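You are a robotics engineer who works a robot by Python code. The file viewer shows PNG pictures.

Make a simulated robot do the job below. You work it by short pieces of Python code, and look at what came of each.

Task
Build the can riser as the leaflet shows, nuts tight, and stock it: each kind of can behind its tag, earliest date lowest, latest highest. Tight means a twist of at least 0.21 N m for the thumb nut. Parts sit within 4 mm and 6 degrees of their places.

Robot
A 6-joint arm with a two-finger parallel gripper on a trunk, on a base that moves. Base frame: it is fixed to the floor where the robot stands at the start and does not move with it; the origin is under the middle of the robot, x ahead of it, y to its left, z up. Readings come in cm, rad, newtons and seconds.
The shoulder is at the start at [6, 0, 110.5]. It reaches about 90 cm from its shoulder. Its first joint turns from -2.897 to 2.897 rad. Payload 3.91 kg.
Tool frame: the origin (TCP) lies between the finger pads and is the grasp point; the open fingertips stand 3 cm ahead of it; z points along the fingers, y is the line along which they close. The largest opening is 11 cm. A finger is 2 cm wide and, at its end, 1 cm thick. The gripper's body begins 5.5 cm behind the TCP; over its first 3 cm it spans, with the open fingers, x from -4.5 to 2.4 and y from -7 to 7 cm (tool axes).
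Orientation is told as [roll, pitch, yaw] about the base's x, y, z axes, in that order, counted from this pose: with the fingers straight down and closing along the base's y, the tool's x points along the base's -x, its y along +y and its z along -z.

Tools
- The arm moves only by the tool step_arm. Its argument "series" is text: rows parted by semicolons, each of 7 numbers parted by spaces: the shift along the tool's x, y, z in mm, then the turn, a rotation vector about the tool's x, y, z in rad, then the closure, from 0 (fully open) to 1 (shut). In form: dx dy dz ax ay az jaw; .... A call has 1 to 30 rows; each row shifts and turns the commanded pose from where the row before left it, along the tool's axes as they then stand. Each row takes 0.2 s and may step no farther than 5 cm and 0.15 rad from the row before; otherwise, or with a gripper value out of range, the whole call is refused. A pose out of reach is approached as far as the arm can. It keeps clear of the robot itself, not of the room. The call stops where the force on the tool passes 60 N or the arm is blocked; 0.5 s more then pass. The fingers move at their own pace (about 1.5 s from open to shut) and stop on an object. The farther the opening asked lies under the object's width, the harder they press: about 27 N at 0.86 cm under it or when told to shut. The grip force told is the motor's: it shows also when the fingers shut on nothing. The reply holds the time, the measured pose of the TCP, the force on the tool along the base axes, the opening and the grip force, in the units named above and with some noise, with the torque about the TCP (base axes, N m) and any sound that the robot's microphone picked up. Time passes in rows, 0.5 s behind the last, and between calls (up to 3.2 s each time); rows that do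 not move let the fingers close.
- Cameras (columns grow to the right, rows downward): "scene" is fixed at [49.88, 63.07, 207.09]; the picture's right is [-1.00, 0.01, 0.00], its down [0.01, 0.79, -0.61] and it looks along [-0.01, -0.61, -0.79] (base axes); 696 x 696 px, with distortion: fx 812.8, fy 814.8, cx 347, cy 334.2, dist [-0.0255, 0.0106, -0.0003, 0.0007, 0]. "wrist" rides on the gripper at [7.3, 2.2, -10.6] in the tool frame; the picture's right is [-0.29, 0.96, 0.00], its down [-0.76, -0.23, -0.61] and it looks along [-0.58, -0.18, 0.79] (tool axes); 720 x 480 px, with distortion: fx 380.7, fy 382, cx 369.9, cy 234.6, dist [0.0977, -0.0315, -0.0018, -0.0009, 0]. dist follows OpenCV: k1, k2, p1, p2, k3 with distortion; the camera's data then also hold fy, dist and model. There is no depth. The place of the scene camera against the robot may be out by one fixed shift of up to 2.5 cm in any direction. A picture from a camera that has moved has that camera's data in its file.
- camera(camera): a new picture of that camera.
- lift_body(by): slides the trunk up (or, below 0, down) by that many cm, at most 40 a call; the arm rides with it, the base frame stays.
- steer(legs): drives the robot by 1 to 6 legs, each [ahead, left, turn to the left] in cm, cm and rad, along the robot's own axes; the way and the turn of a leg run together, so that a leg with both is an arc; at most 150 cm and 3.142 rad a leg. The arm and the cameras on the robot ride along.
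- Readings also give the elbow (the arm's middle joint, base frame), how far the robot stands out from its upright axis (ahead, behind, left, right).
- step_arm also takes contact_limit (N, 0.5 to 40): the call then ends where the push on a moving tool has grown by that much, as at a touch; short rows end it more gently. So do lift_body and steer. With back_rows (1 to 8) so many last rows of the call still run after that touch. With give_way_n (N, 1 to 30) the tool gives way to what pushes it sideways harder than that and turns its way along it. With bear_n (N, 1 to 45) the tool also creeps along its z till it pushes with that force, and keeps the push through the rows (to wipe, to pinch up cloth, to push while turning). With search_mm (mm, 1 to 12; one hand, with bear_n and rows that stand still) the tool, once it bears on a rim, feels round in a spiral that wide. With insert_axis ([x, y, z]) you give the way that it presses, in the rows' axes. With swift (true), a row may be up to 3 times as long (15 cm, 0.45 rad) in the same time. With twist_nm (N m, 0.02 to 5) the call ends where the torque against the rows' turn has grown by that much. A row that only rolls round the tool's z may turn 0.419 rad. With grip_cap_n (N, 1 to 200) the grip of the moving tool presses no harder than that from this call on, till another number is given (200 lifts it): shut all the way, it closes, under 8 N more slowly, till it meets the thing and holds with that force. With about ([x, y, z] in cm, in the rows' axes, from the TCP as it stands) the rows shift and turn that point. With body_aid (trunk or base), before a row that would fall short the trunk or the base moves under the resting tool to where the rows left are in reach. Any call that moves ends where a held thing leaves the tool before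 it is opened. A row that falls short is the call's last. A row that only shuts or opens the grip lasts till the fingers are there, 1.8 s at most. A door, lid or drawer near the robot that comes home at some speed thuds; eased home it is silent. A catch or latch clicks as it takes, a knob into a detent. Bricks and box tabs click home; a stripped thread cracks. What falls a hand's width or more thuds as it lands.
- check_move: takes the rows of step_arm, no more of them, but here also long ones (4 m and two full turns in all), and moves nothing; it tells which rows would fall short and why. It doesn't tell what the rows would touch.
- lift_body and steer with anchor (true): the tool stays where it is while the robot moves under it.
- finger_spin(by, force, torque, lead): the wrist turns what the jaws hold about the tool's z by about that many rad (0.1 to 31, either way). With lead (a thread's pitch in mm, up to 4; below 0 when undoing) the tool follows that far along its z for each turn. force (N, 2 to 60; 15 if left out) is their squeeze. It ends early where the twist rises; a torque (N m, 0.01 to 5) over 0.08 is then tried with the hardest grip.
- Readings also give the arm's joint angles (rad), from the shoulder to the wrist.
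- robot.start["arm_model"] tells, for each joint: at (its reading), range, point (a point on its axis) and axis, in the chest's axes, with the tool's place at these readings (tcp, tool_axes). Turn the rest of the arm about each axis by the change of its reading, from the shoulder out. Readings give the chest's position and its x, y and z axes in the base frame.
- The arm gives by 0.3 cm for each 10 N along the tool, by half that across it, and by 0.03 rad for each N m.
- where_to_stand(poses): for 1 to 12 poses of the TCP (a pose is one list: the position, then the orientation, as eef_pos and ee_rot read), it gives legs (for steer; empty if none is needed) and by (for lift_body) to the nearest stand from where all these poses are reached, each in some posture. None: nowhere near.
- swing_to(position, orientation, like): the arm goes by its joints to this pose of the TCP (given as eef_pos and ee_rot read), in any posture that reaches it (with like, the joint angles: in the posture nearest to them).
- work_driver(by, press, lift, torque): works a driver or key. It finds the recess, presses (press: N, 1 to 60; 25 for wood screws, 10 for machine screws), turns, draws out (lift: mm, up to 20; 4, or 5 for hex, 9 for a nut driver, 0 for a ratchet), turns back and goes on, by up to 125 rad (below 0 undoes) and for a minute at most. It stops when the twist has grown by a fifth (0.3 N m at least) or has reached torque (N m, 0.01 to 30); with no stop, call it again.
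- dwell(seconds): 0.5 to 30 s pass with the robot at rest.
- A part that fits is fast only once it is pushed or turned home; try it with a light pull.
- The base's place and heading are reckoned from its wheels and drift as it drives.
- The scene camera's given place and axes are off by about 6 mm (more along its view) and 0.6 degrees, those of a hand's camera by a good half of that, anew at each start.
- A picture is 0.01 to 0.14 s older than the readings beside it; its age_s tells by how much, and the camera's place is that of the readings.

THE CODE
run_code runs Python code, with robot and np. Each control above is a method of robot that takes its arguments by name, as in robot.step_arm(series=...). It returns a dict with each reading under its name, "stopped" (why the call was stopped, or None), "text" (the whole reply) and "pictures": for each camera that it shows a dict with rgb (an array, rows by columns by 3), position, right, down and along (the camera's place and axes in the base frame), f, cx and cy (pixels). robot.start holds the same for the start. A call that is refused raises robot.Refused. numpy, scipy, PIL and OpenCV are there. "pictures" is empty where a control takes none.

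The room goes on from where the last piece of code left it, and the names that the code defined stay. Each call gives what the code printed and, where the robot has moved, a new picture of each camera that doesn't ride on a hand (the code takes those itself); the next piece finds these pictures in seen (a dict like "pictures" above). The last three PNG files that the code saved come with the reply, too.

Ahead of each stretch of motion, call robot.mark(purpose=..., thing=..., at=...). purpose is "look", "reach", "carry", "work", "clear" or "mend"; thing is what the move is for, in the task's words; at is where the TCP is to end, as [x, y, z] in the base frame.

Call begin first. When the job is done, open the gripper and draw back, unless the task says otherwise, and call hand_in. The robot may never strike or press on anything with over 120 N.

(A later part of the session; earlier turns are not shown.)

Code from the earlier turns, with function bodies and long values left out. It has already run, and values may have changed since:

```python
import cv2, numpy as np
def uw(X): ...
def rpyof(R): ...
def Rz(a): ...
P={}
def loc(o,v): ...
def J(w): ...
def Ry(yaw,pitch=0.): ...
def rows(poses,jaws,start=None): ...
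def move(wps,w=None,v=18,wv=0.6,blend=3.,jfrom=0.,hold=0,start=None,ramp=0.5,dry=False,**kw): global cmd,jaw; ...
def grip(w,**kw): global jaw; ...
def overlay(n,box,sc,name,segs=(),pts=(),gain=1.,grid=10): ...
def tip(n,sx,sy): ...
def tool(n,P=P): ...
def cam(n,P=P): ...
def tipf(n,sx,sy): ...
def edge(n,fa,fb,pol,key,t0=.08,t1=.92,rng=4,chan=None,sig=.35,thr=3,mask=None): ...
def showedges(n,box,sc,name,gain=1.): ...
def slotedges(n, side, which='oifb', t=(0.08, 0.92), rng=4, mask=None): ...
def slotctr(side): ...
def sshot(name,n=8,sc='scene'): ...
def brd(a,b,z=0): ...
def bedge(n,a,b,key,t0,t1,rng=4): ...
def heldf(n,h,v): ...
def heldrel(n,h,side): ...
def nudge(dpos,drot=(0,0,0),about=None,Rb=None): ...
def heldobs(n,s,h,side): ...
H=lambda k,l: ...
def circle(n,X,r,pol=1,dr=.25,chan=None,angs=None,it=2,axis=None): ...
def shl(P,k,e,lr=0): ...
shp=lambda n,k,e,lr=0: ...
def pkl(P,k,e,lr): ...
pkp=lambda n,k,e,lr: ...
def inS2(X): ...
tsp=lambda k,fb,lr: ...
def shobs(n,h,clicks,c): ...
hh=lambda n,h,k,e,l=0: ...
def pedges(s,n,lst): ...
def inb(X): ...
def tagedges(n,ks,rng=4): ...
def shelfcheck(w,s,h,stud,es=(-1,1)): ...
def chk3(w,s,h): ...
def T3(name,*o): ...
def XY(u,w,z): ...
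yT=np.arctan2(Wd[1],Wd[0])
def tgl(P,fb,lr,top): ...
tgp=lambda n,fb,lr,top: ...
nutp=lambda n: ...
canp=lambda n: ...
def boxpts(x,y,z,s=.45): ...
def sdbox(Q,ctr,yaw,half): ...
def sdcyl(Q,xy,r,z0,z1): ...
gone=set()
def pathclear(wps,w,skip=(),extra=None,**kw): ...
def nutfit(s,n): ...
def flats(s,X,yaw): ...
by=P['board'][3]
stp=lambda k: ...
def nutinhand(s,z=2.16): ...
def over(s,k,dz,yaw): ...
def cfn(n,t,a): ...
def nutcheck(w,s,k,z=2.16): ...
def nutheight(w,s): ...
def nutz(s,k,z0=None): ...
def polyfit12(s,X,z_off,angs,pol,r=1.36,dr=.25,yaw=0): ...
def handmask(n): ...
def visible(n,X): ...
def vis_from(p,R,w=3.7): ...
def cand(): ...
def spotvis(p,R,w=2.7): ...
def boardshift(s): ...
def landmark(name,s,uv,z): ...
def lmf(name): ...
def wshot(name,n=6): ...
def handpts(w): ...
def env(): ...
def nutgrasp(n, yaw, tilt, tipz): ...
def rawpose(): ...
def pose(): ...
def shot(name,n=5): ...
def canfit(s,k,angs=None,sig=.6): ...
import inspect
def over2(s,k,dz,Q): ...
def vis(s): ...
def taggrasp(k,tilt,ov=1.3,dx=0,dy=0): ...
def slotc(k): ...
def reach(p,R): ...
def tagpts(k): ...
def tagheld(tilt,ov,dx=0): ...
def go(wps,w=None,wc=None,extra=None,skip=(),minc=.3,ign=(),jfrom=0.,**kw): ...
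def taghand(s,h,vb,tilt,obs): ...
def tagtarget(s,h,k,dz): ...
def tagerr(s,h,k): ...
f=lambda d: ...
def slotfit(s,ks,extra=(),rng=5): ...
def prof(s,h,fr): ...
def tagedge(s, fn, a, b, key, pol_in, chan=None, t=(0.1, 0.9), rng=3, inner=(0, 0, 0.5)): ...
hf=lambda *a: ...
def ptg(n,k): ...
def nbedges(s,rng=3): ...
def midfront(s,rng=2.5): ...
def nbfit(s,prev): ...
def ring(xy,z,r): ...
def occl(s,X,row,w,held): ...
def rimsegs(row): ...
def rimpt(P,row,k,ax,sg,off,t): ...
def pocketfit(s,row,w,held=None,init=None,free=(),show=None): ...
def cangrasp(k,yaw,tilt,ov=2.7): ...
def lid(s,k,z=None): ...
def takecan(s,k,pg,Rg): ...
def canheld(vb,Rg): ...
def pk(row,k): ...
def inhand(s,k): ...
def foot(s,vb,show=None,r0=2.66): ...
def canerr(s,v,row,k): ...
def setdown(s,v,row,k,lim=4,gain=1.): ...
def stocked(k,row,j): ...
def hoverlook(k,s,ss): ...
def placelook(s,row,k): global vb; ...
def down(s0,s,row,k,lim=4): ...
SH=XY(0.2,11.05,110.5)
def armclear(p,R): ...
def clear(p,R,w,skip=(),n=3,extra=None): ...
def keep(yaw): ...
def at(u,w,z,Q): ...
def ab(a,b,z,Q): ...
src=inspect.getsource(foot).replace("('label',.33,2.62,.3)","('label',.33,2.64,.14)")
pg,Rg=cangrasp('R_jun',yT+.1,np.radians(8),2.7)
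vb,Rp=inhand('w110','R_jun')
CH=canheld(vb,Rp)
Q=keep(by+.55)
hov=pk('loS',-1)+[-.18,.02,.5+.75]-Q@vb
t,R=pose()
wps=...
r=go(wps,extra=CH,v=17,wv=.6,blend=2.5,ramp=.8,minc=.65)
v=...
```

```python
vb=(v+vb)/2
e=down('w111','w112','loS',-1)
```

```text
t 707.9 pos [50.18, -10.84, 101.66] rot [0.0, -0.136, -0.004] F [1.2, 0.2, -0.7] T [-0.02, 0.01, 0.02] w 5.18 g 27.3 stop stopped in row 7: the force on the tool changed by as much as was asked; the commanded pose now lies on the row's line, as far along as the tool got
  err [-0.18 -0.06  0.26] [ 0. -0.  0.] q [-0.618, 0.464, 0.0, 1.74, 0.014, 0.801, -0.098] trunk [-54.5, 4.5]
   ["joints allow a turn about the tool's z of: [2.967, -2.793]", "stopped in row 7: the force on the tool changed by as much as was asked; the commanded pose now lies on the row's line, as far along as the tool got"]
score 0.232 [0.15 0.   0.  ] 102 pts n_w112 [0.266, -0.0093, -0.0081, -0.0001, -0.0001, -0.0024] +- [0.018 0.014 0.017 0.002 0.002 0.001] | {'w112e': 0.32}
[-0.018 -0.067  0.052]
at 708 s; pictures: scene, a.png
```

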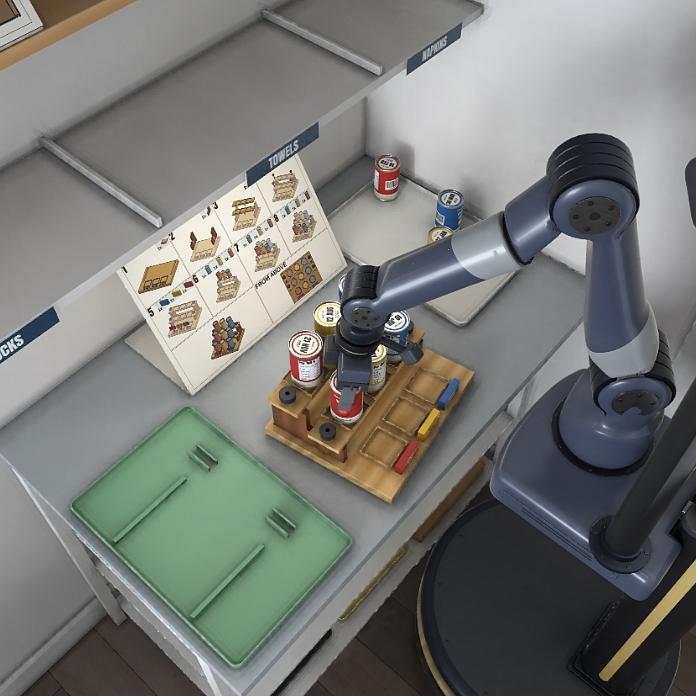

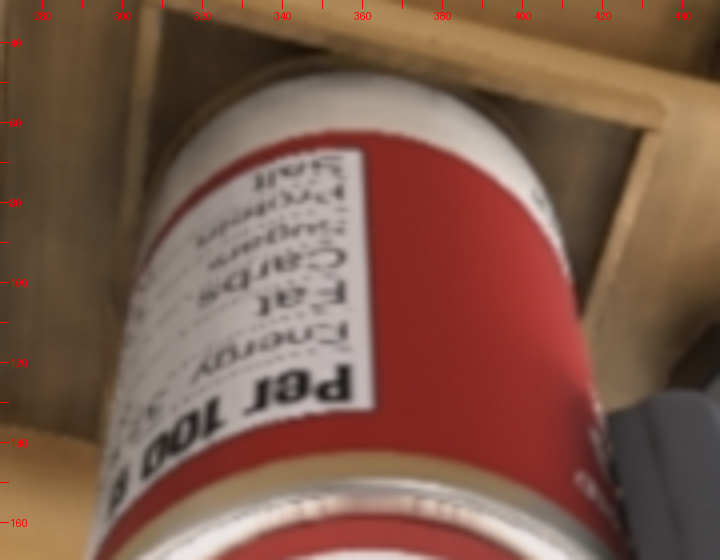

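```python
stocked('R_jun','loS',-1)
pg,Rg=cangrasp('R_feb',yT-.5,np.radians(14),2.7)
print(clear(pg,Rg,7.2,skip=('R_feb',)),np.linalg.norm(pg+[0,0,3.8]-Rg[:,2]*20.5-SH))
robot.mark(purpose='clear',thing='red can, 09 JUN',at=[round(float(x),1) for x in pose()[0]+[0,0,4]])
grip(6.7)
t,R=pose()
wps=[(t+[0,0,5.2]+XY(0,-.3,0),R),(XY(4,46.5,106.8),Ry(by+.15,-.16)),(XY(-13,60,101.3),Ry(yT-.2,-.22)),(pg+XY(3.5,-6,4.3),Rg),(pg+[0,0,3.8],Rg)]
robot.mark(purpose='reach',thing='red can, 14 FEB',at=[round(float(x),1) for x in pg])
r=go(wps,w=7.2,jfrom=.3,v=18,wv=.6,blend=2.2,ramp=.8,minc=.8,ign=[('tip','p_R_jun'),('finger','p_R_jun'),('tip','p_Y_may')])
if r: hoverlook('R_feb','w113','s74')
```

```text
[(1.67, 'body', 'wall'), (2.41, 'finger', 'wall'), (2.47, 'tip', 'wall')] 68.2145250455634
t 708.7 pos [50.19, -10.85, 101.65] rot [-0.002, -0.134, -0.004] F [-1.2, -0.1, -0.4] T [0.01, -0.01, 0.02] w 6.66 g 0.1 stop None
24 rows [(0.31, ('tip', 'p_Y_may'), 0), (0.32, ('finger', 'p_Y_may'), 0), (0.58, ('tip', 'p_R_jun'), 1), (0.77, ('finger', 'p_R_jun'), 0), (1.25, ('tip', 'R_feb'), 23)]
NOT MOVED [(0.32, ('finger', 'p_Y_may'), 0)]
at 709 s; pictures: scene
```

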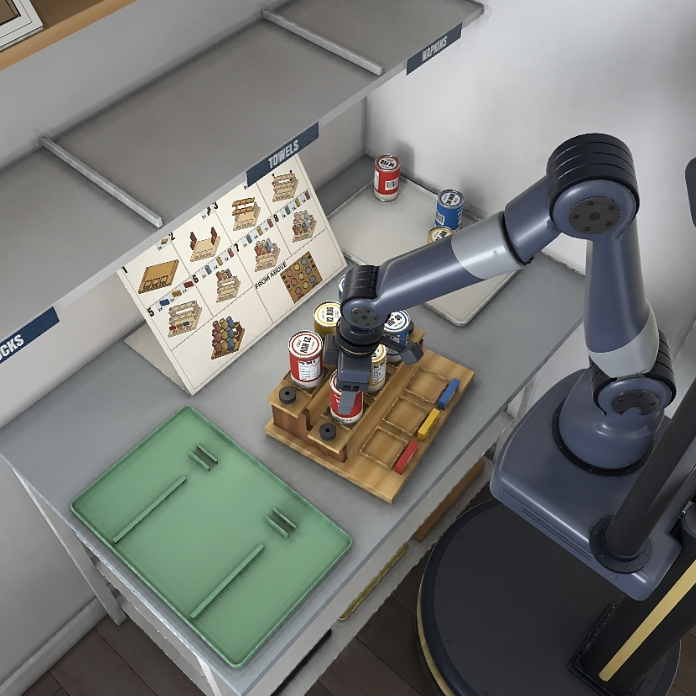

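```python
wps[0]=(t+[0,0,5.6]+Rz(by)@[0,.25,0],R)
r=go(wps,w=7.2,jfrom=.3,v=18,wv=.6,blend=1.8,ramp=.8,minc=.8,ign=[('tip','p_R_jun'),('finger','p_R_jun'),('tip','p_Y_may'),('finger','p_Y_may')])
if r: hoverlook('R_feb','w113','s74')
```

```text
24 rows [(0.33, ('finger', 'p_Y_may'), 0), (0.33, ('tip', 'p_Y_may'), 0), (0.57, ('tip', 'p_R_jun'), 1), (0.77, ('finger', 'p_R_jun'), 0), (1.25, ('tip', 'R_feb'), 23)]
t 714.6 pos [42.57, -71.32, 98.99] rot [0.003, -0.246, -1.209] F [0.1, 0.3, 0.1] T [0.01, 0.02, 0.0] w 7.14 g 0.0 stop None
  err [0.11 0.08 0.13] [-0.001 -0.003  0.001] q [0.365, 1.288, 0.0, 0.33, -0.03, 1.279, 0.14] trunk [-54.5, 4.5]
   ["joints allow a turn about the tool's z of: [2.793, -3.142]"]
[-0.005  0.212  0.   ] 1.928 0.004
at 715 s; pictures: scene, a.png
```

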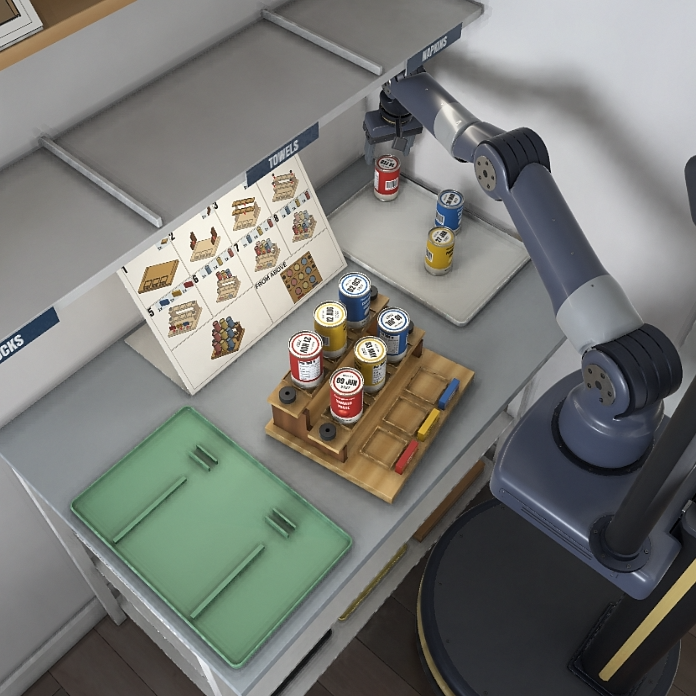

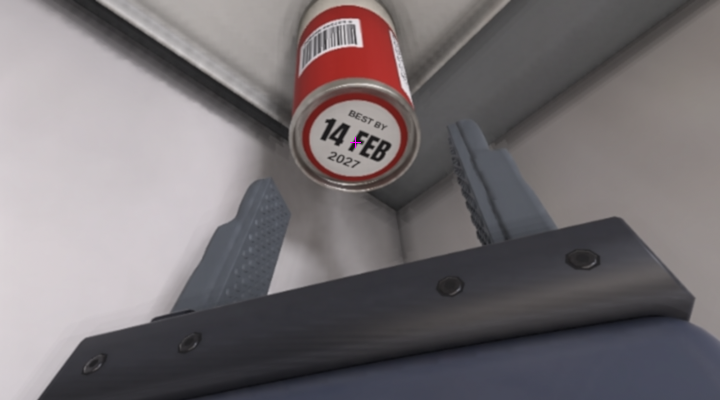

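```python
takecan('w113','R_feb',pg,Rg)
wshot('w114');gone.add('R_feb')
vb,Rp=inhand('w114','R_feb');CH=canheld(vb,Rp)
Q=keep(by+.45);hov=pk('bdS',-1)+[-.25,.05,.5+.75]-Q@vb
t,R=pose();print(uw(hov),uw(t+R@vb))
wps=[at(-26.2,77.8,88.4,R),at(-13,66,89.8,keep(yT-.1)),at(-5,52,91.3,keep(by)),ab(-12.3,-18,91.8,keep(by+.2)),ab(-12,0,91.6,keep(by+.4)),ab(-11.5,6.8,91.2,Q),(hov,Q)]
robot.mark(purpose='carry',thing='red can, 14 FEB',at=[round(float(x),1) for x in hov-[0,0,1.25]])
r=go(wps,extra=CH,v=18,wv=.6,blend=2.5,ramp=.8,minc=.65)
if r: v=placelook('w115','bdS',-1)
```

```text
t 715.9 pos [42.57, -71.41, 95.01] rot [0.003, -0.248, -1.209] F [0.5, -0.1, 0.3] T [0.01, 0.02, -0.02] w 7.14 g 0.0 stop None
  err [ 0.11 -0.22 -0.05] [-0.002 -0.004  0.001] q [0.367, 1.319, 0.0, 0.386, -0.031, 1.192, 0.141] trunk [-54.5, 4.5]
   ["joints allow a turn about the tool's z of: [2.793, -3.142]"]
t 717.1 pos [42.58, -71.37, 95.03] rot [0.0, -0.243, -1.211] F [-0.4, -0.2, 0.5] T [-0.04, 0.01, 0.02] w 5.15 g 26.8 stop None
lid r 1.916 0.005 bottom in tool [ 1.78 -0.02  8.66]
[23.2   37.442 98.043] [-26.774  78.904  86.194]
25 rows [(0.88, ('held', 'p_tR'), 23), (1.09, ('held', 'rimB'), 0), (1.25, ('held', 'board'), 24), (1.39, ('held', 'p_tY'), 20), (1.49, ('held', 'p_tB'), 18)]
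t 723.1 pos [43.75, -6.55, 97.9] rot [-0.002, -0.249, -0.106] F [1.0, 0.1, -1.9] T [-0.01, 0.01, 0.02] w 5.15 g 27.2 stop None
  err [-0.03  0.24 -0.14] [-0.003 -0.006 -0.001] q [-0.747, 0.375, 0.0, 2.063, -0.086, 0.457, 0.213] trunk [-54.5, 4.5]
   ["joints allow a turn about the tool's z of: [2.793, -3.142]"]
score 0.304 [ 0.15 -0.15  0.  ] 205 pts n_w115 [0.1616, -0.1425, 0.0508, -0.0001, -0.0001, -0.0025] +- [0.029 0.02  0.02  0.002 0.002 0.001] | {'w115e': 0.24}
label foot in tool [ 1.784 -0.043  8.661] rms 0.015 free r 2.675 [ 1.743 -0.055  8.671]
[-0.118  0.037  1.16 ] [-0.123  0.066  1.16 ]
at 723 s; pictures: scene, b.png, a.png
```

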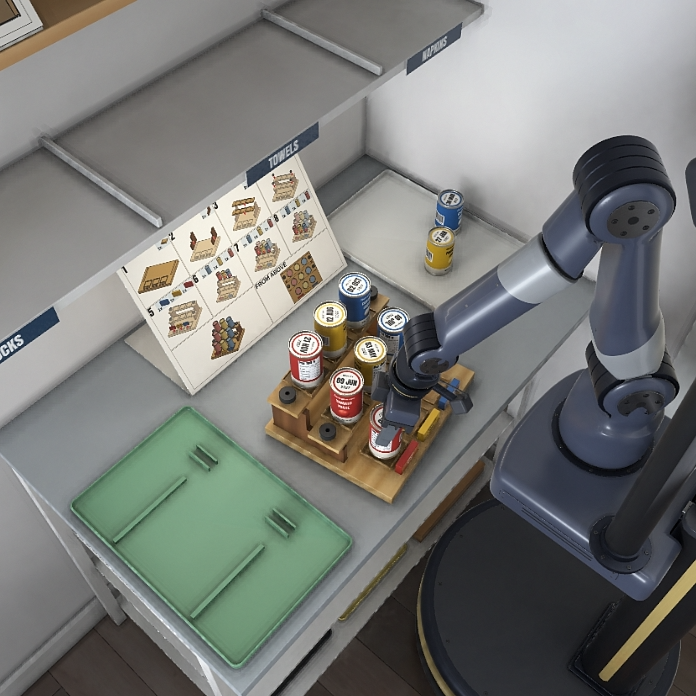

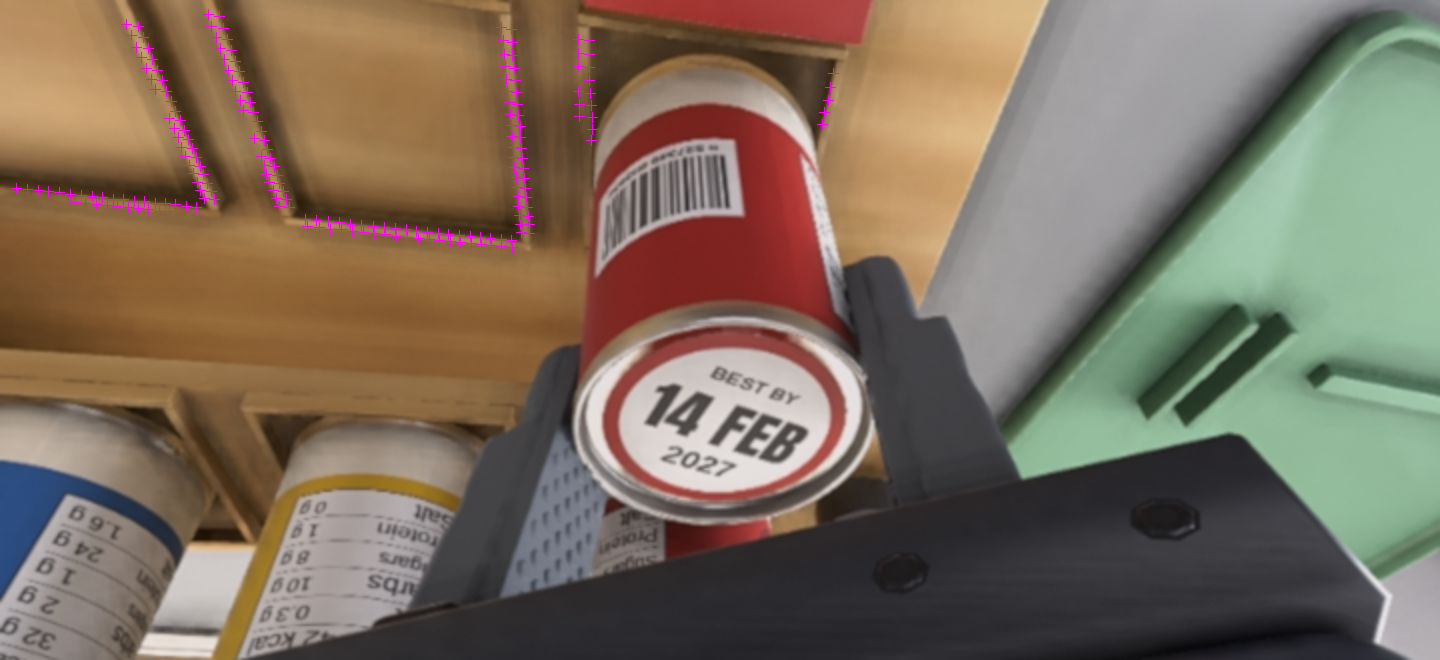

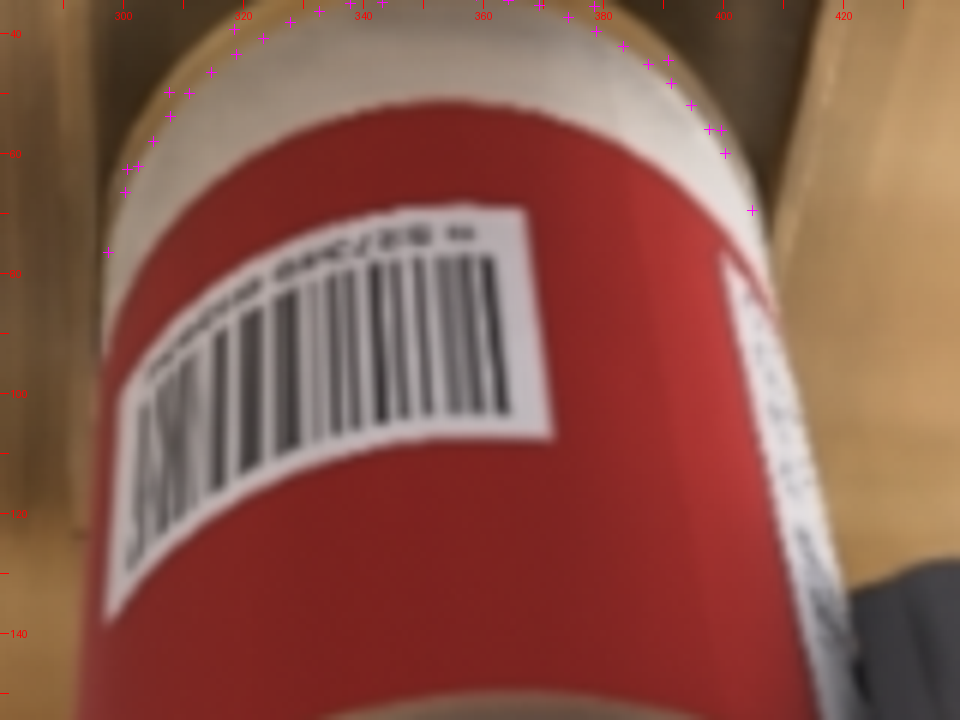

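```python
vb=(v+vb)/2
e=down('w115','w116','bdS',-1)
overlay('w116',(270,0,450,140),4,'a.png',gain=1.2)
```

```text
t 725.0 pos [43.74, -6.77, 96.88] rot [-0.002, -0.247, -0.106] F [-0.2, 0.1, -1.6] T [0.01, 0.03, 0.01] w 5.15 g 26.9 stop stopped in row 7: the force on the tool changed by as much as was asked; the commanded pose now lies on the row's line, as far along as the tool got
  err [-0.08 -0.11  0.39] [0.    0.002 0.   ] q [-0.742, 0.407, 0.0, 2.07, -0.089, 0.421, 0.213] trunk [-54.5, 4.5]
   ["joints allow a turn about the tool's z of: [2.793, -3.142]", "stopped in row 7: the force on the tool changed by as much as was asked; the commanded pose now lies on the row's line, as far along as the tool got"]
score 0.299 [ 0.05  0.   -0.2 ] 211 pts n_w116 [0.2035, -0.108, -0.0392, -0.0009, 0.0001, -0.004] +- [0.028 0.019 0.017 0.001 0.002 0.001] | {'w116e': 0.24}
[-0.009 -0.105  0.049]
at 725 s; pictures: scene, a.png
```

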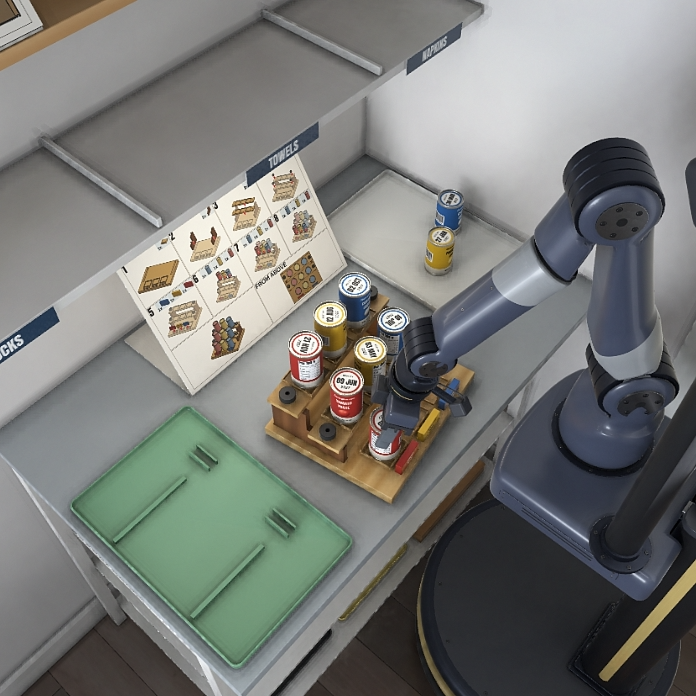

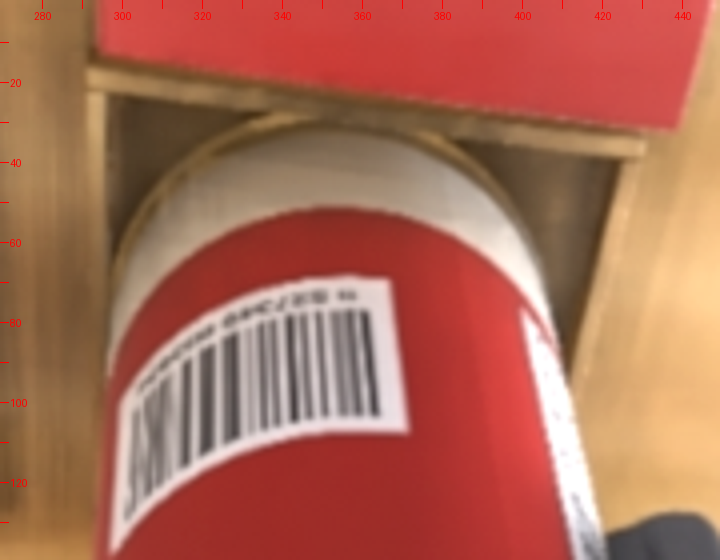

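```python
stocked('R_feb','bdS',-1)
pg,Rg=cangrasp('Y_jan',yT+.3,np.radians(6),2.7)
robot.mark(purpose='clear',thing='red can, 14 FEB',at=[round(float(x),1) for x in pose()[0]+[0,0,4]])
grip(7.0)
t,R=pose()
wps=[(t+[0,0,5]+Rz(by)@[-.3,0,0],R),(loc(P['board'],[-12.5,-14,14]),Ry(by+.35,-.17)),(pg+XY(3,-3,5),Rg),(pg+[0,0,3.7],Rg)]
robot.mark(purpose='reach',thing='yellow can, 27 JAN',at=[round(float(x),1) for x in pg])
r=go(wps,v=18,wv=.6,blend=2.,ramp=.7,minc=.8,ign=[('tip','p_R_feb'),('finger','p_R_feb')])
if r: hoverlook('Y_jan','w117','s75')
```

```text
t 725.6 pos [43.72, -6.72, 96.84] rot [-0.002, -0.247, -0.106] F [-0.2, 0.2, -0.1] T [-0.01, 0.0, -0.01] w 6.98 g 0.1 stop None
18 rows [(0.62, ('tip', 'p_R_feb'), 1), (0.92, ('finger', 'p_R_feb'), 0), (1.14, ('tip', 'Y_jan'), 16), (2.14, ('tip', 'low'), 0), (2.28, ('tip', 'p_Y_may'), 3)]
t 730.3 pos [32.42, -50.14, 98.93] rot [-0.001, -0.098, -0.408] F [0.4, 0.0, -0.2] T [0.03, 0.06, -0.01] w 6.98 g 0.0 stop None
  err [-0.02 -0.06  0.1 ] [0.002 0.007 0.001] q [0.38, 0.696, 0.0, 1.459, 0.079, 0.909, -0.73] trunk [-54.5, 4.5]
   ["joints allow a turn about the tool's z of: [3.665, -2.269]"]
[-0.046  0.141  0.   ] 1.921 0.003
at 730 s; pictures: scene, a.png
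```

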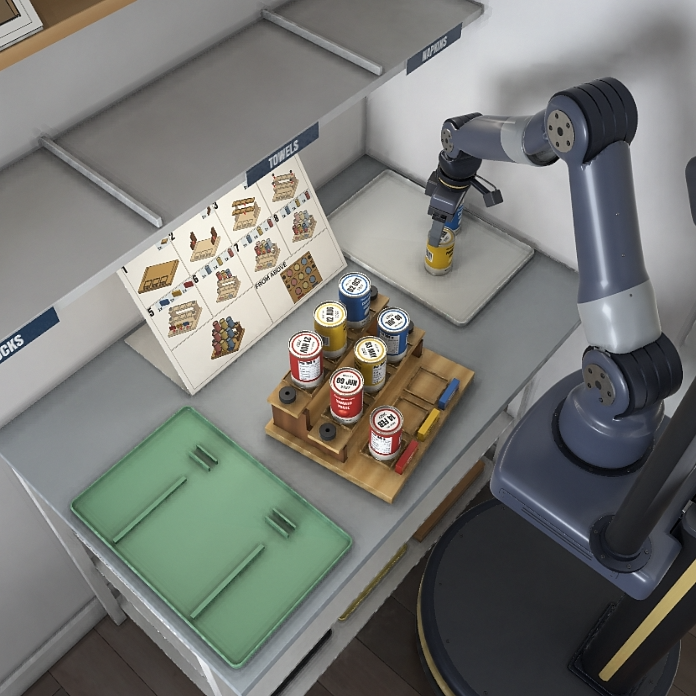

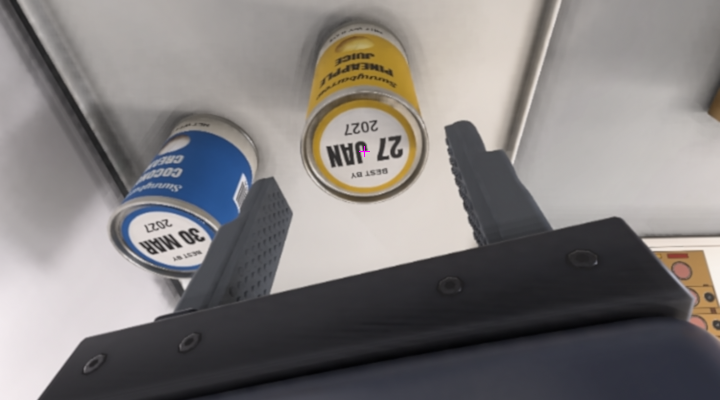

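```python
takecan('w117','Y_jan',pg,Rg)
wshot('w118');gone.add('Y_jan')
vb,Rp=inhand('w118','Y_jan');CH=canheld(vb,Rp)
Q=keep(by+.72);hov=pk('bdS',0)+[-.15,.1,.5+.75]-Q@vb
t,R=pose();print(uw(hov),uw(t+R@vb))
wps=[at(-16.6,56.8,89,R),at(-7,47,91.3,keep(by+.35)),ab(-12,-16,91.7,keep(by+.6)),ab(-11.6,-.8,91.3,Q),(hov,Q)]
robot.mark(purpose='carry',thing='yellow can, 27 JAN',at=[round(float(x),1) for x in hov-[0,0,1.25]])
r=go(wps,extra=CH,v=16,wv=.6,blend=2.5,ramp=.8,minc=.65)
if r: v=placelook('w119','bdS',0)
```

```text
t 731.9 pos [32.39, -49.99, 95.18] rot [0.003, -0.11, -0.41] F [-0.6, -0.4, 0.5] T [-0.01, -0.02, -0.04] w 6.98 g 0.1 stop None
  err [-0.01 -0.05  0.05] [ 0.001 -0.006 -0.   ] q [0.38, 0.761, 0.0, 1.489, 0.096, 0.812, -0.749] trunk [-54.5, 4.5]
   ["joints allow a turn about the tool's z of: [3.665, -2.269]"]
t 733.0 pos [32.4, -50.0, 95.23] rot [0.003, -0.11, -0.41] F [1.8, -0.9, 2.1] T [0.0, -0.01, -0.01] w 5.14 g 27.2 stop None
lid r 1.939 0.005 bottom in tool [ 0.93 -0.02  8.86]
[16.149 38.903 98.114] [-16.978  56.993  86.323]
18 rows [(0.91, ('held', 'p_tY'), 16), (1.25, ('held', 'board'), 17), (1.38, ('held', 'p_tB'), 13), (1.38, ('tip', 'p_R_feb'), 17), (1.8, ('finger', 'p_B_x'), 13)]
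t 737.8 pos [40.48, -13.05, 97.91] rot [0.001, -0.108, 0.167] F [-0.2, 0.1, -2.0] T [-0.01, 0.01, 0.02] w 5.14 g 26.6 stop None
  err [ 0.18  0.04 -0.2 ] [-0.002  0.002  0.003] q [-0.499, 0.368, 0.0, 2.056, 0.07, 0.618, -0.433] trunk [-54.5, 4.5]
   ["joints allow a turn about the tool's z of: [3.316, -2.443]"]
score 0.293 [ 0.2  -0.15 -0.2 ] 211 pts n_w119 [0.1152, -0.0971, -0.0926, -0.0004, -0.0004, -0.0045] +- [0.019 0.014 0.011 0.001 0.002 0.001] | {'w119e': 0.25}
label foot in tool [1.097 0.006 8.84 ] rms 0.017 free r 2.665 [ 1.07  -0.004  8.843]
[-0.033 -0.007  0.953] [0.106 0.087 0.953]
at 738 s; pictures: scene, b.png, a.png
```

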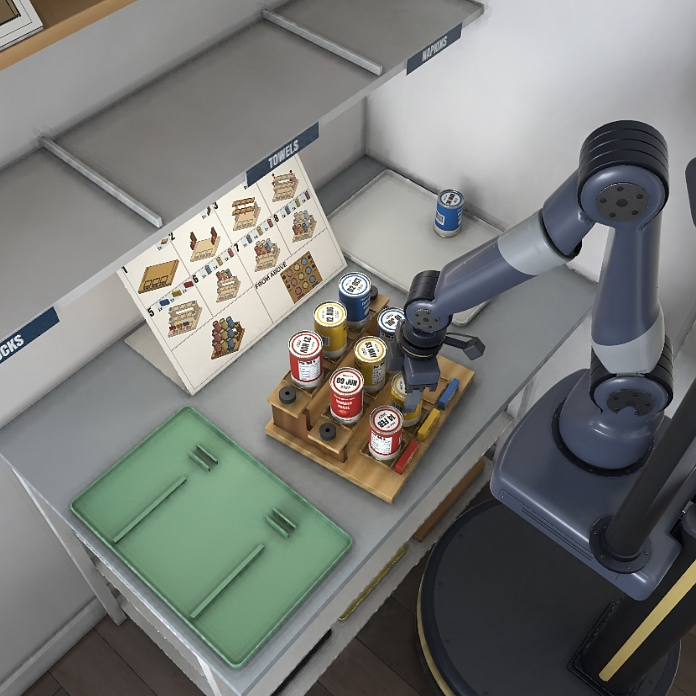

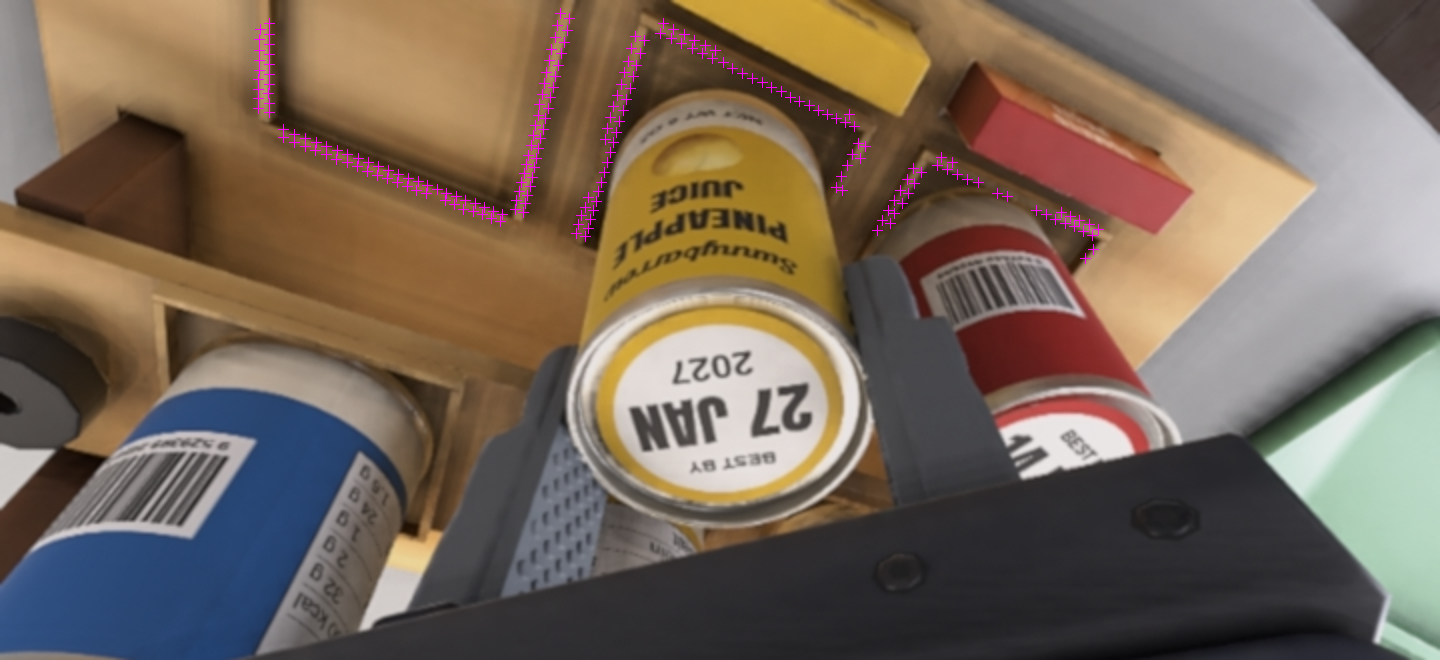

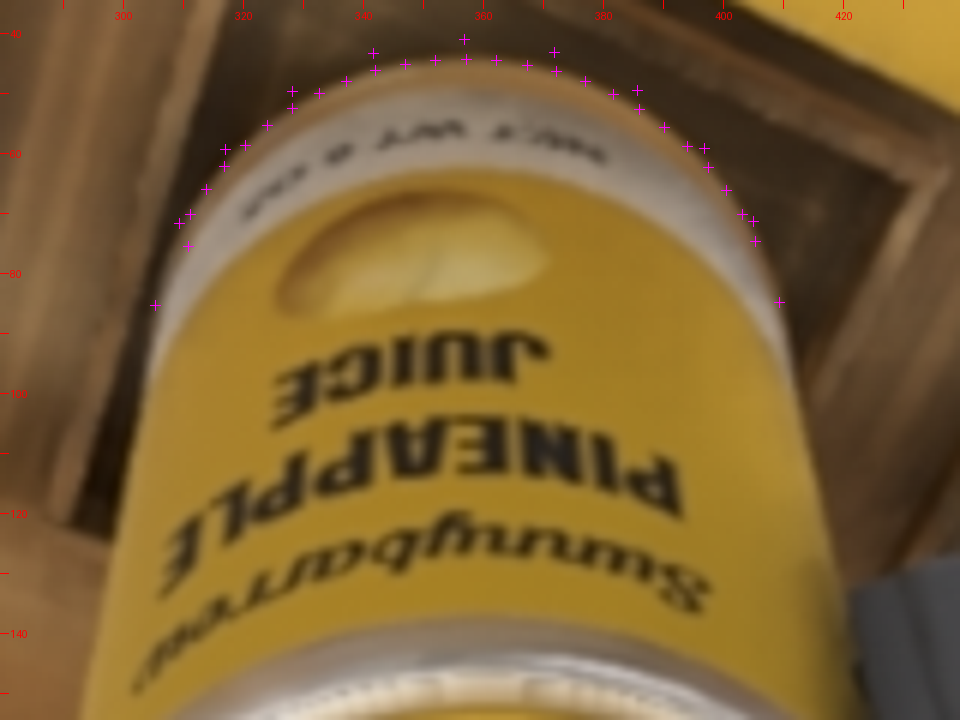

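```python
exec(inspect.getsource(foot).replace("def foot(","def footrim(").replace("('label',.33,2.64,.14)","('rim',0.,2.72,.14)") if False else src.replace("def foot(","def footrim(").replace("('label',.33,2.64,.14)","('rim',0.,2.72,.14)"))
v=footrim('w119',vb)
if np.linalg.norm(v-vb)<.12: vb=(v+vb)/2
print(canerr('w119',vb,'bdS',0))
def setdown(s,v,row,k,lim=4,gain=1.):
    e=canerr(s,v,row,k)-[0,.04,0]
    move([nudge([-e[0]*gain,-e[1]*gain,-max(e[2]-.8,.02)]),nudge([-e[0]*gain,-e[1]*gain,-e[2]-.25])],v=1.3,blend=.1,ramp=.2,contact_limit=lim)
e=down('w119','w120','bdS',0)
overlay('w120',(270,0,450,140),4,'a.png',gain=1.2)
```

```text
rim foot in tool [ 0.917 -0.055  8.859] rms 0.015 free r 2.713 [ 0.925 -0.053  8.858]
[0.124 0.077 0.953]
t 739.5 pos [40.25, -13.1, 96.92] rot [0.001, -0.108, 0.169] F [0.1, 0.2, -1.6] T [-0.01, 0.0, -0.01] w 5.14 g 27.0 stop stopped in row 6: the force on the tool changed by as much as was asked; the commanded pose now lies on the row's line, as far along as the tool got
  err [-0.1  -0.08  0.21] [-0.     0.     0.002] q [-0.503, 0.391, 0.0, 2.066, 0.072, 0.583, -0.435] trunk [-54.5, 4.5]
   ["joints allow a turn about the tool's z of: [3.316, -2.443]", "stopped in row 6: the force on the tool changed by as much as was asked; the commanded pose now lies on the row's line, as far along as the tool got"]
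score 0.266 [0.15 0.1  0.  ] 211 pts n_w120 [0.2088, 0.0404, -0.0078, -0.0008, 0.0001, -0.006] +- [0.017 0.013 0.01  0.001 0.002 0.001] | {'w120e': 0.3}
[-0.04   0.074  0.048]
at 740 s; pictures: scene, a.png
```

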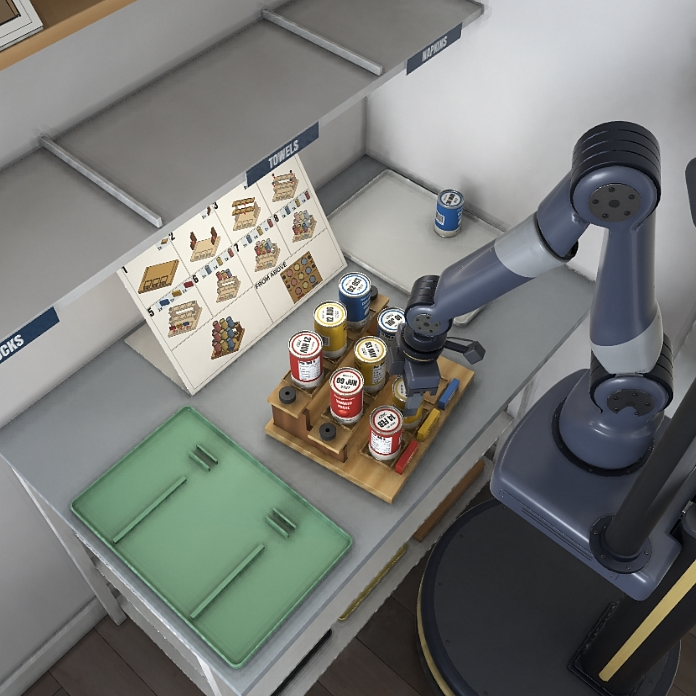

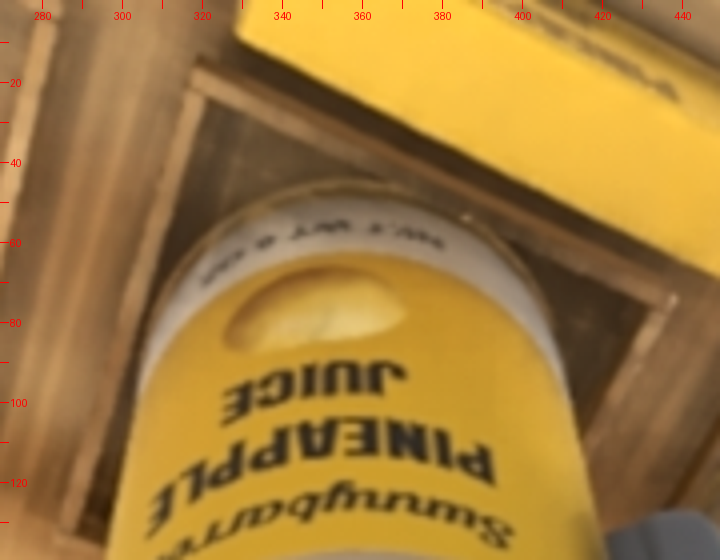

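```python
stocked('Y_jan','bdS',0)
pg,Rg=cangrasp('B_mar',yT-.6,np.radians(9),2.7)
print(clear(pg,Rg,7.0,skip=('B_mar',)))
robot.mark(purpose='clear',thing='yellow can, 27 JAN',at=[round(float(x),1) for x in pose()[0]+[0,0,4]])
grip(6.8)
t,R=pose()
wps=[(t+[0,0,5.2]+Rz(by)@[-.2,0,0],R),(loc(P['board'],[-13,-14,14.3]),Ry(by+.25,-.13)),(pg+XY(5,-4,5),Ry(yT-.45,-.157)),(pg+[0,0,3.7],Rg)]
robot.mark(purpose='reach',thing='blue can, 30 MAR',at=[round(float(x),1) for x in pg])
r=go(wps,w=7.1,jfrom=.35,v=18,wv=.65,blend=2.,ramp=.8,minc=.8,ign=[('tip','p_Y_jan'),('finger','p_Y_jan')])
if r: hoverlook('B_mar','w121','s76')
```

```text
[(1.62, 'body', 'wall'), (2.75, 'finger', 'wall'), (2.87, 'tip', 'wall')]
t 740.1 pos [40.2, -13.02, 96.93] rot [0.001, -0.107, 0.168] F [-0.9, 0.2, 0.2] T [-0.01, 0.0, 0.01] w 6.79 g 0.1 stop None
20 rows [(0.43, ('tip', 'p_Y_jan'), 1), (0.73, ('finger', 'p_Y_jan'), 0), (1.21, ('tip', 'p_R_feb'), 0), (1.22, ('tip', 'B_mar'), 19), (1.42, ('tip', 'low'), 0)]
t 745.0 pos [29.83, -60.56, 98.71] rot [-0.001, -0.154, -1.317] F [0.0, 0.2, -0.1] T [0.03, 0.03, 0.02] w 7.06 g 0.0 stop None
  err [-0.15  0.03 -0.1 ] [ 0.003  0.002 -0.008] q [0.475, 0.852, 0.0, 1.182, -0.024, 0.955, 0.143] trunk [-54.5, 4.5]
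   ["joints allow a turn about the tool's z of: [2.793, -3.142]"]
[-0.026  0.058  0.   ] 1.914 0.004
at 745 s; pictures: scene, a.png
```

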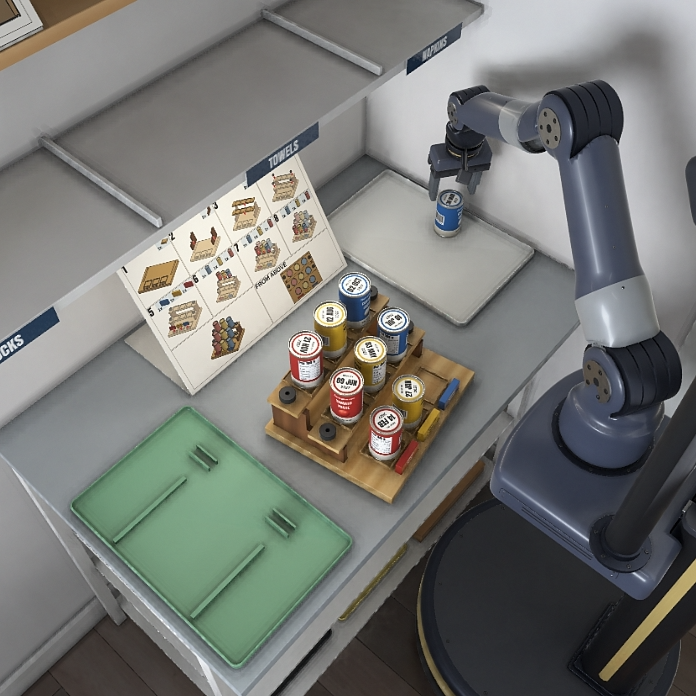

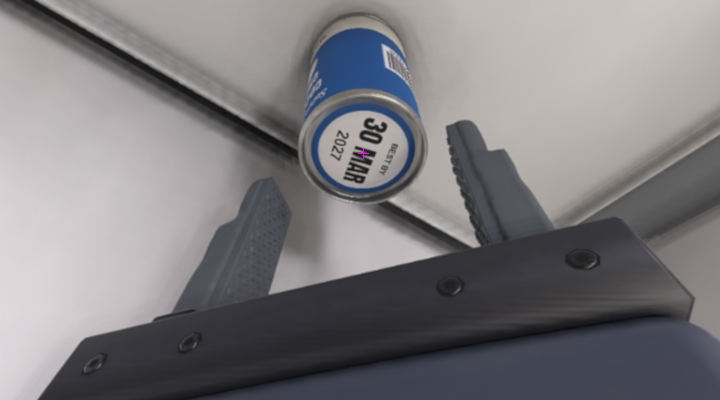

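```python
takecan('w121','B_mar',pg,Rg)
wshot('w122');gone.add('B_mar')
vb,Rp=inhand('w122','B_mar');CH=canheld(vb,Rp)
Q=keep(by+.7);hov=pk('bdS',1)+[-.18,.1,.5+.8]-Q@vb
t,R=pose();print(uw(hov),uw(t+R@vb))
wps=[at(-26,61.5,89,R),at(-11,48,91.3,keep(by+.1)),ab(-12.2,-17,91.7,keep(by+.62)),ab(-11.5,-8,91.4,Q),(hov,Q)]
robot.mark(purpose='carry',thing='blue can, 30 MAR',at=[round(float(x),1) for x in hov-[0,0,1.3]])
r=go(wps,extra=CH,v=16,wv=.65,blend=2.5,ramp=.8,minc=.65)
if r:
    v=placelook('w123','bdS',1);v2=footrim('w123',vb)
```

```text
t 746.5 pos [29.99, -60.44, 95.07] rot [0.0, -0.154, -1.308] F [-1.1, 0.6, 0.2] T [0.01, 0.02, 0.02] w 7.06 g 0.0 stop None
  err [ 0.04  0.09 -0.04] [0.003 0.001 0.001] q [0.471, 0.909, 0.0, 1.197, -0.024, 0.88, 0.138] trunk [-54.5, 4.5]
   ["joints allow a turn about the tool's z of: [2.793, -3.142]"]
t 747.5 pos [30.01, -60.49, 95.26] rot [0.005, -0.162, -1.309] F [-0.4, 0.1, -0.6] T [-0.06, -0.01, 0.07] w 5.22 g 27.1 stop None
lid r 1.93 0.003 bottom in tool [ 1.05 -0.02  8.94]
[ 8.547 39.792 98.248] [-26.722  62.319  86.269]
19 rows [(0.91, ('held', 'p_tB'), 17), (1.3, ('held', 'board'), 18), (1.52, ('tip', 'p_Y_jan'), 18), (1.8, ('body', 'wall'), 0), (1.99, ('held', 'p_Y_jan'), 18)]
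t 752.5 pos [35.99, -19.48, 98.31] rot [0.004, -0.16, 0.142] F [0.2, 0.8, -1.7] T [0.02, -0.01, -0.01] w 5.22 g 27.0 stop None
  err [-0.03 -0.04  0.06] [-0.001  0.002 -0.002] q [-0.218, 0.3, 0.0, 2.142, 0.182, 0.579, -0.782] trunk [-54.5, 4.5]
   ["joints allow a turn about the tool's z of: [3.665, -2.094]"]
score 0.261 [ 0.2 -0.1  0. ] 121 pts n_w123 [0.2304, -0.093, -0.0115, -0.0019, 0.0015, 0.0041] +- [0.021 0.02  0.026 0.002 0.002 0.001] | {'w123e': 0.45}
label foot in tool [ 1.067 -0.077  8.935] rms 0.011 free r 2.683 [ 1.019 -0.088  8.943]
[ 0.053 -0.117  1.349] [ 0.024 -0.06   1.349]
rim foot in tool [ 1.089 -0.069  8.932] rms 0.02 free r 2.71 [ 1.1   -0.066  8.93 ]
at 753 s; pictures: scene, b.png, a.png
```

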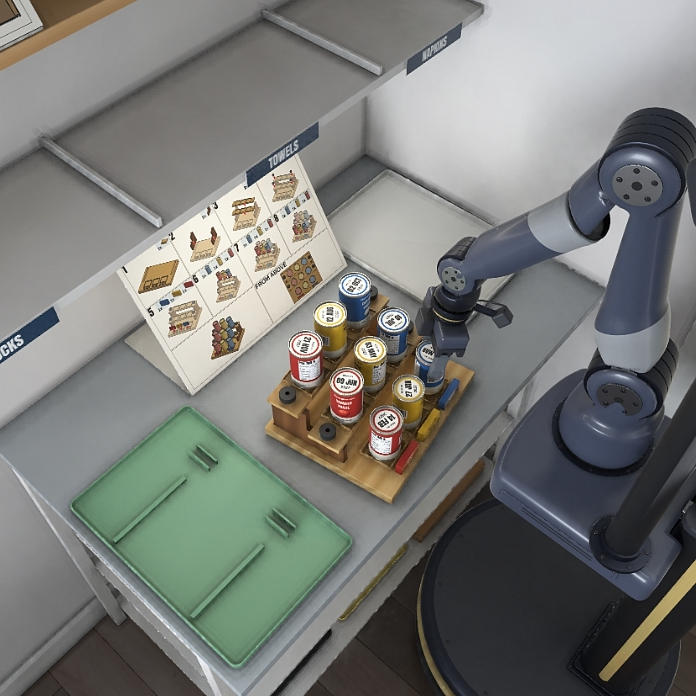

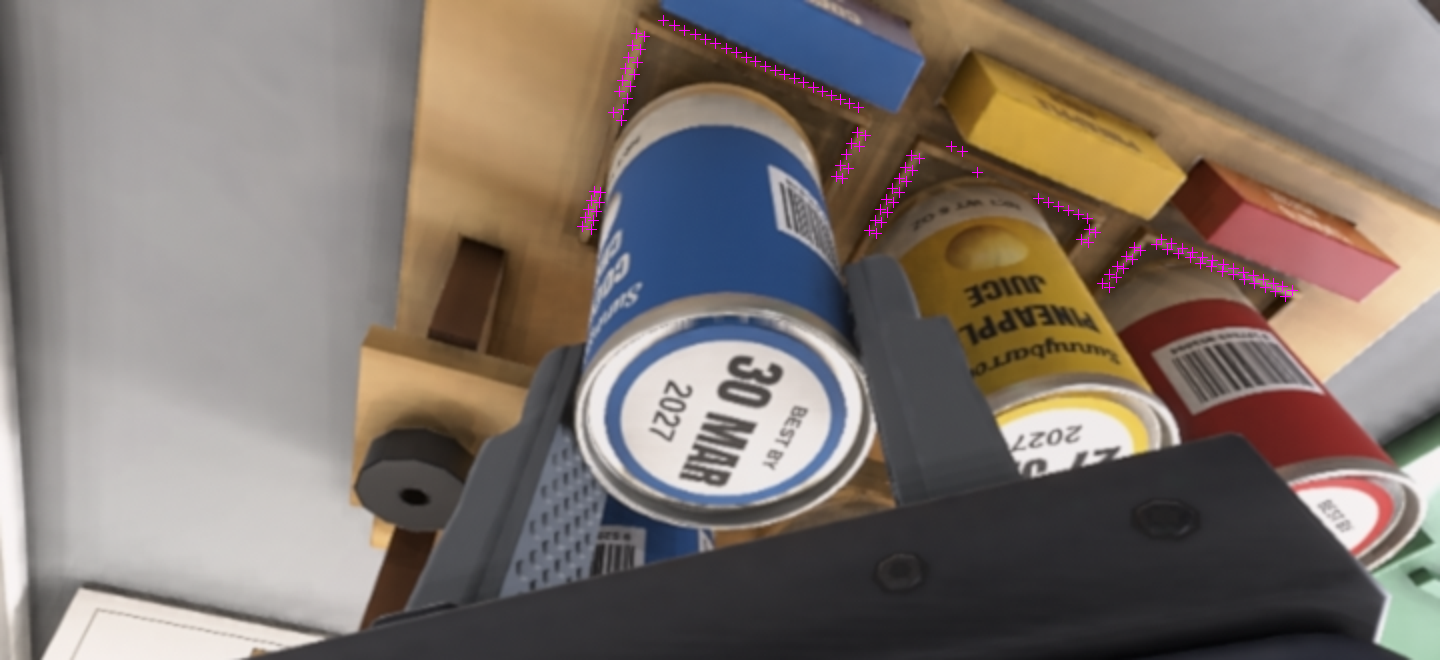

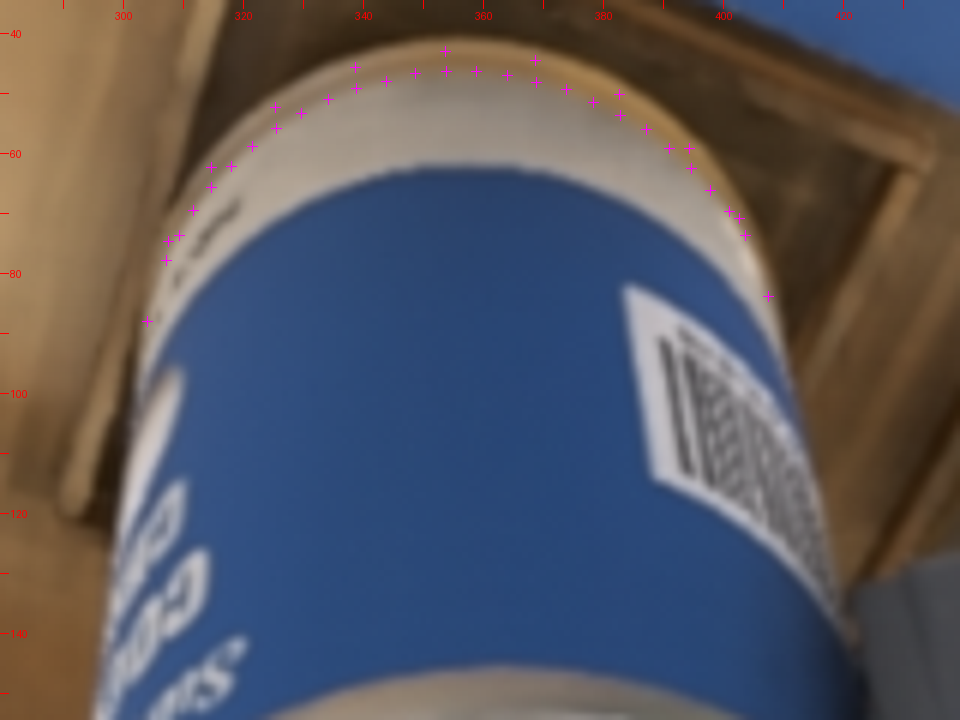

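```python
pin=[loc(P['bdS'],[k*7.391+e_*h,lr*h,.493]) for k in(1,0,-1) for e_ in(-1,1) for lr in(-1,1) for h in(2.995,2.785)]
overlay('w123',(280,0,480,130),6,'a.png',gain=1.7,pts=pin)
overlay('w123',(510,80,680,170),6,'b.png',gain=1.7,pts=pin)
```

```text
at 753 s; pictures: a.png, b.png
```

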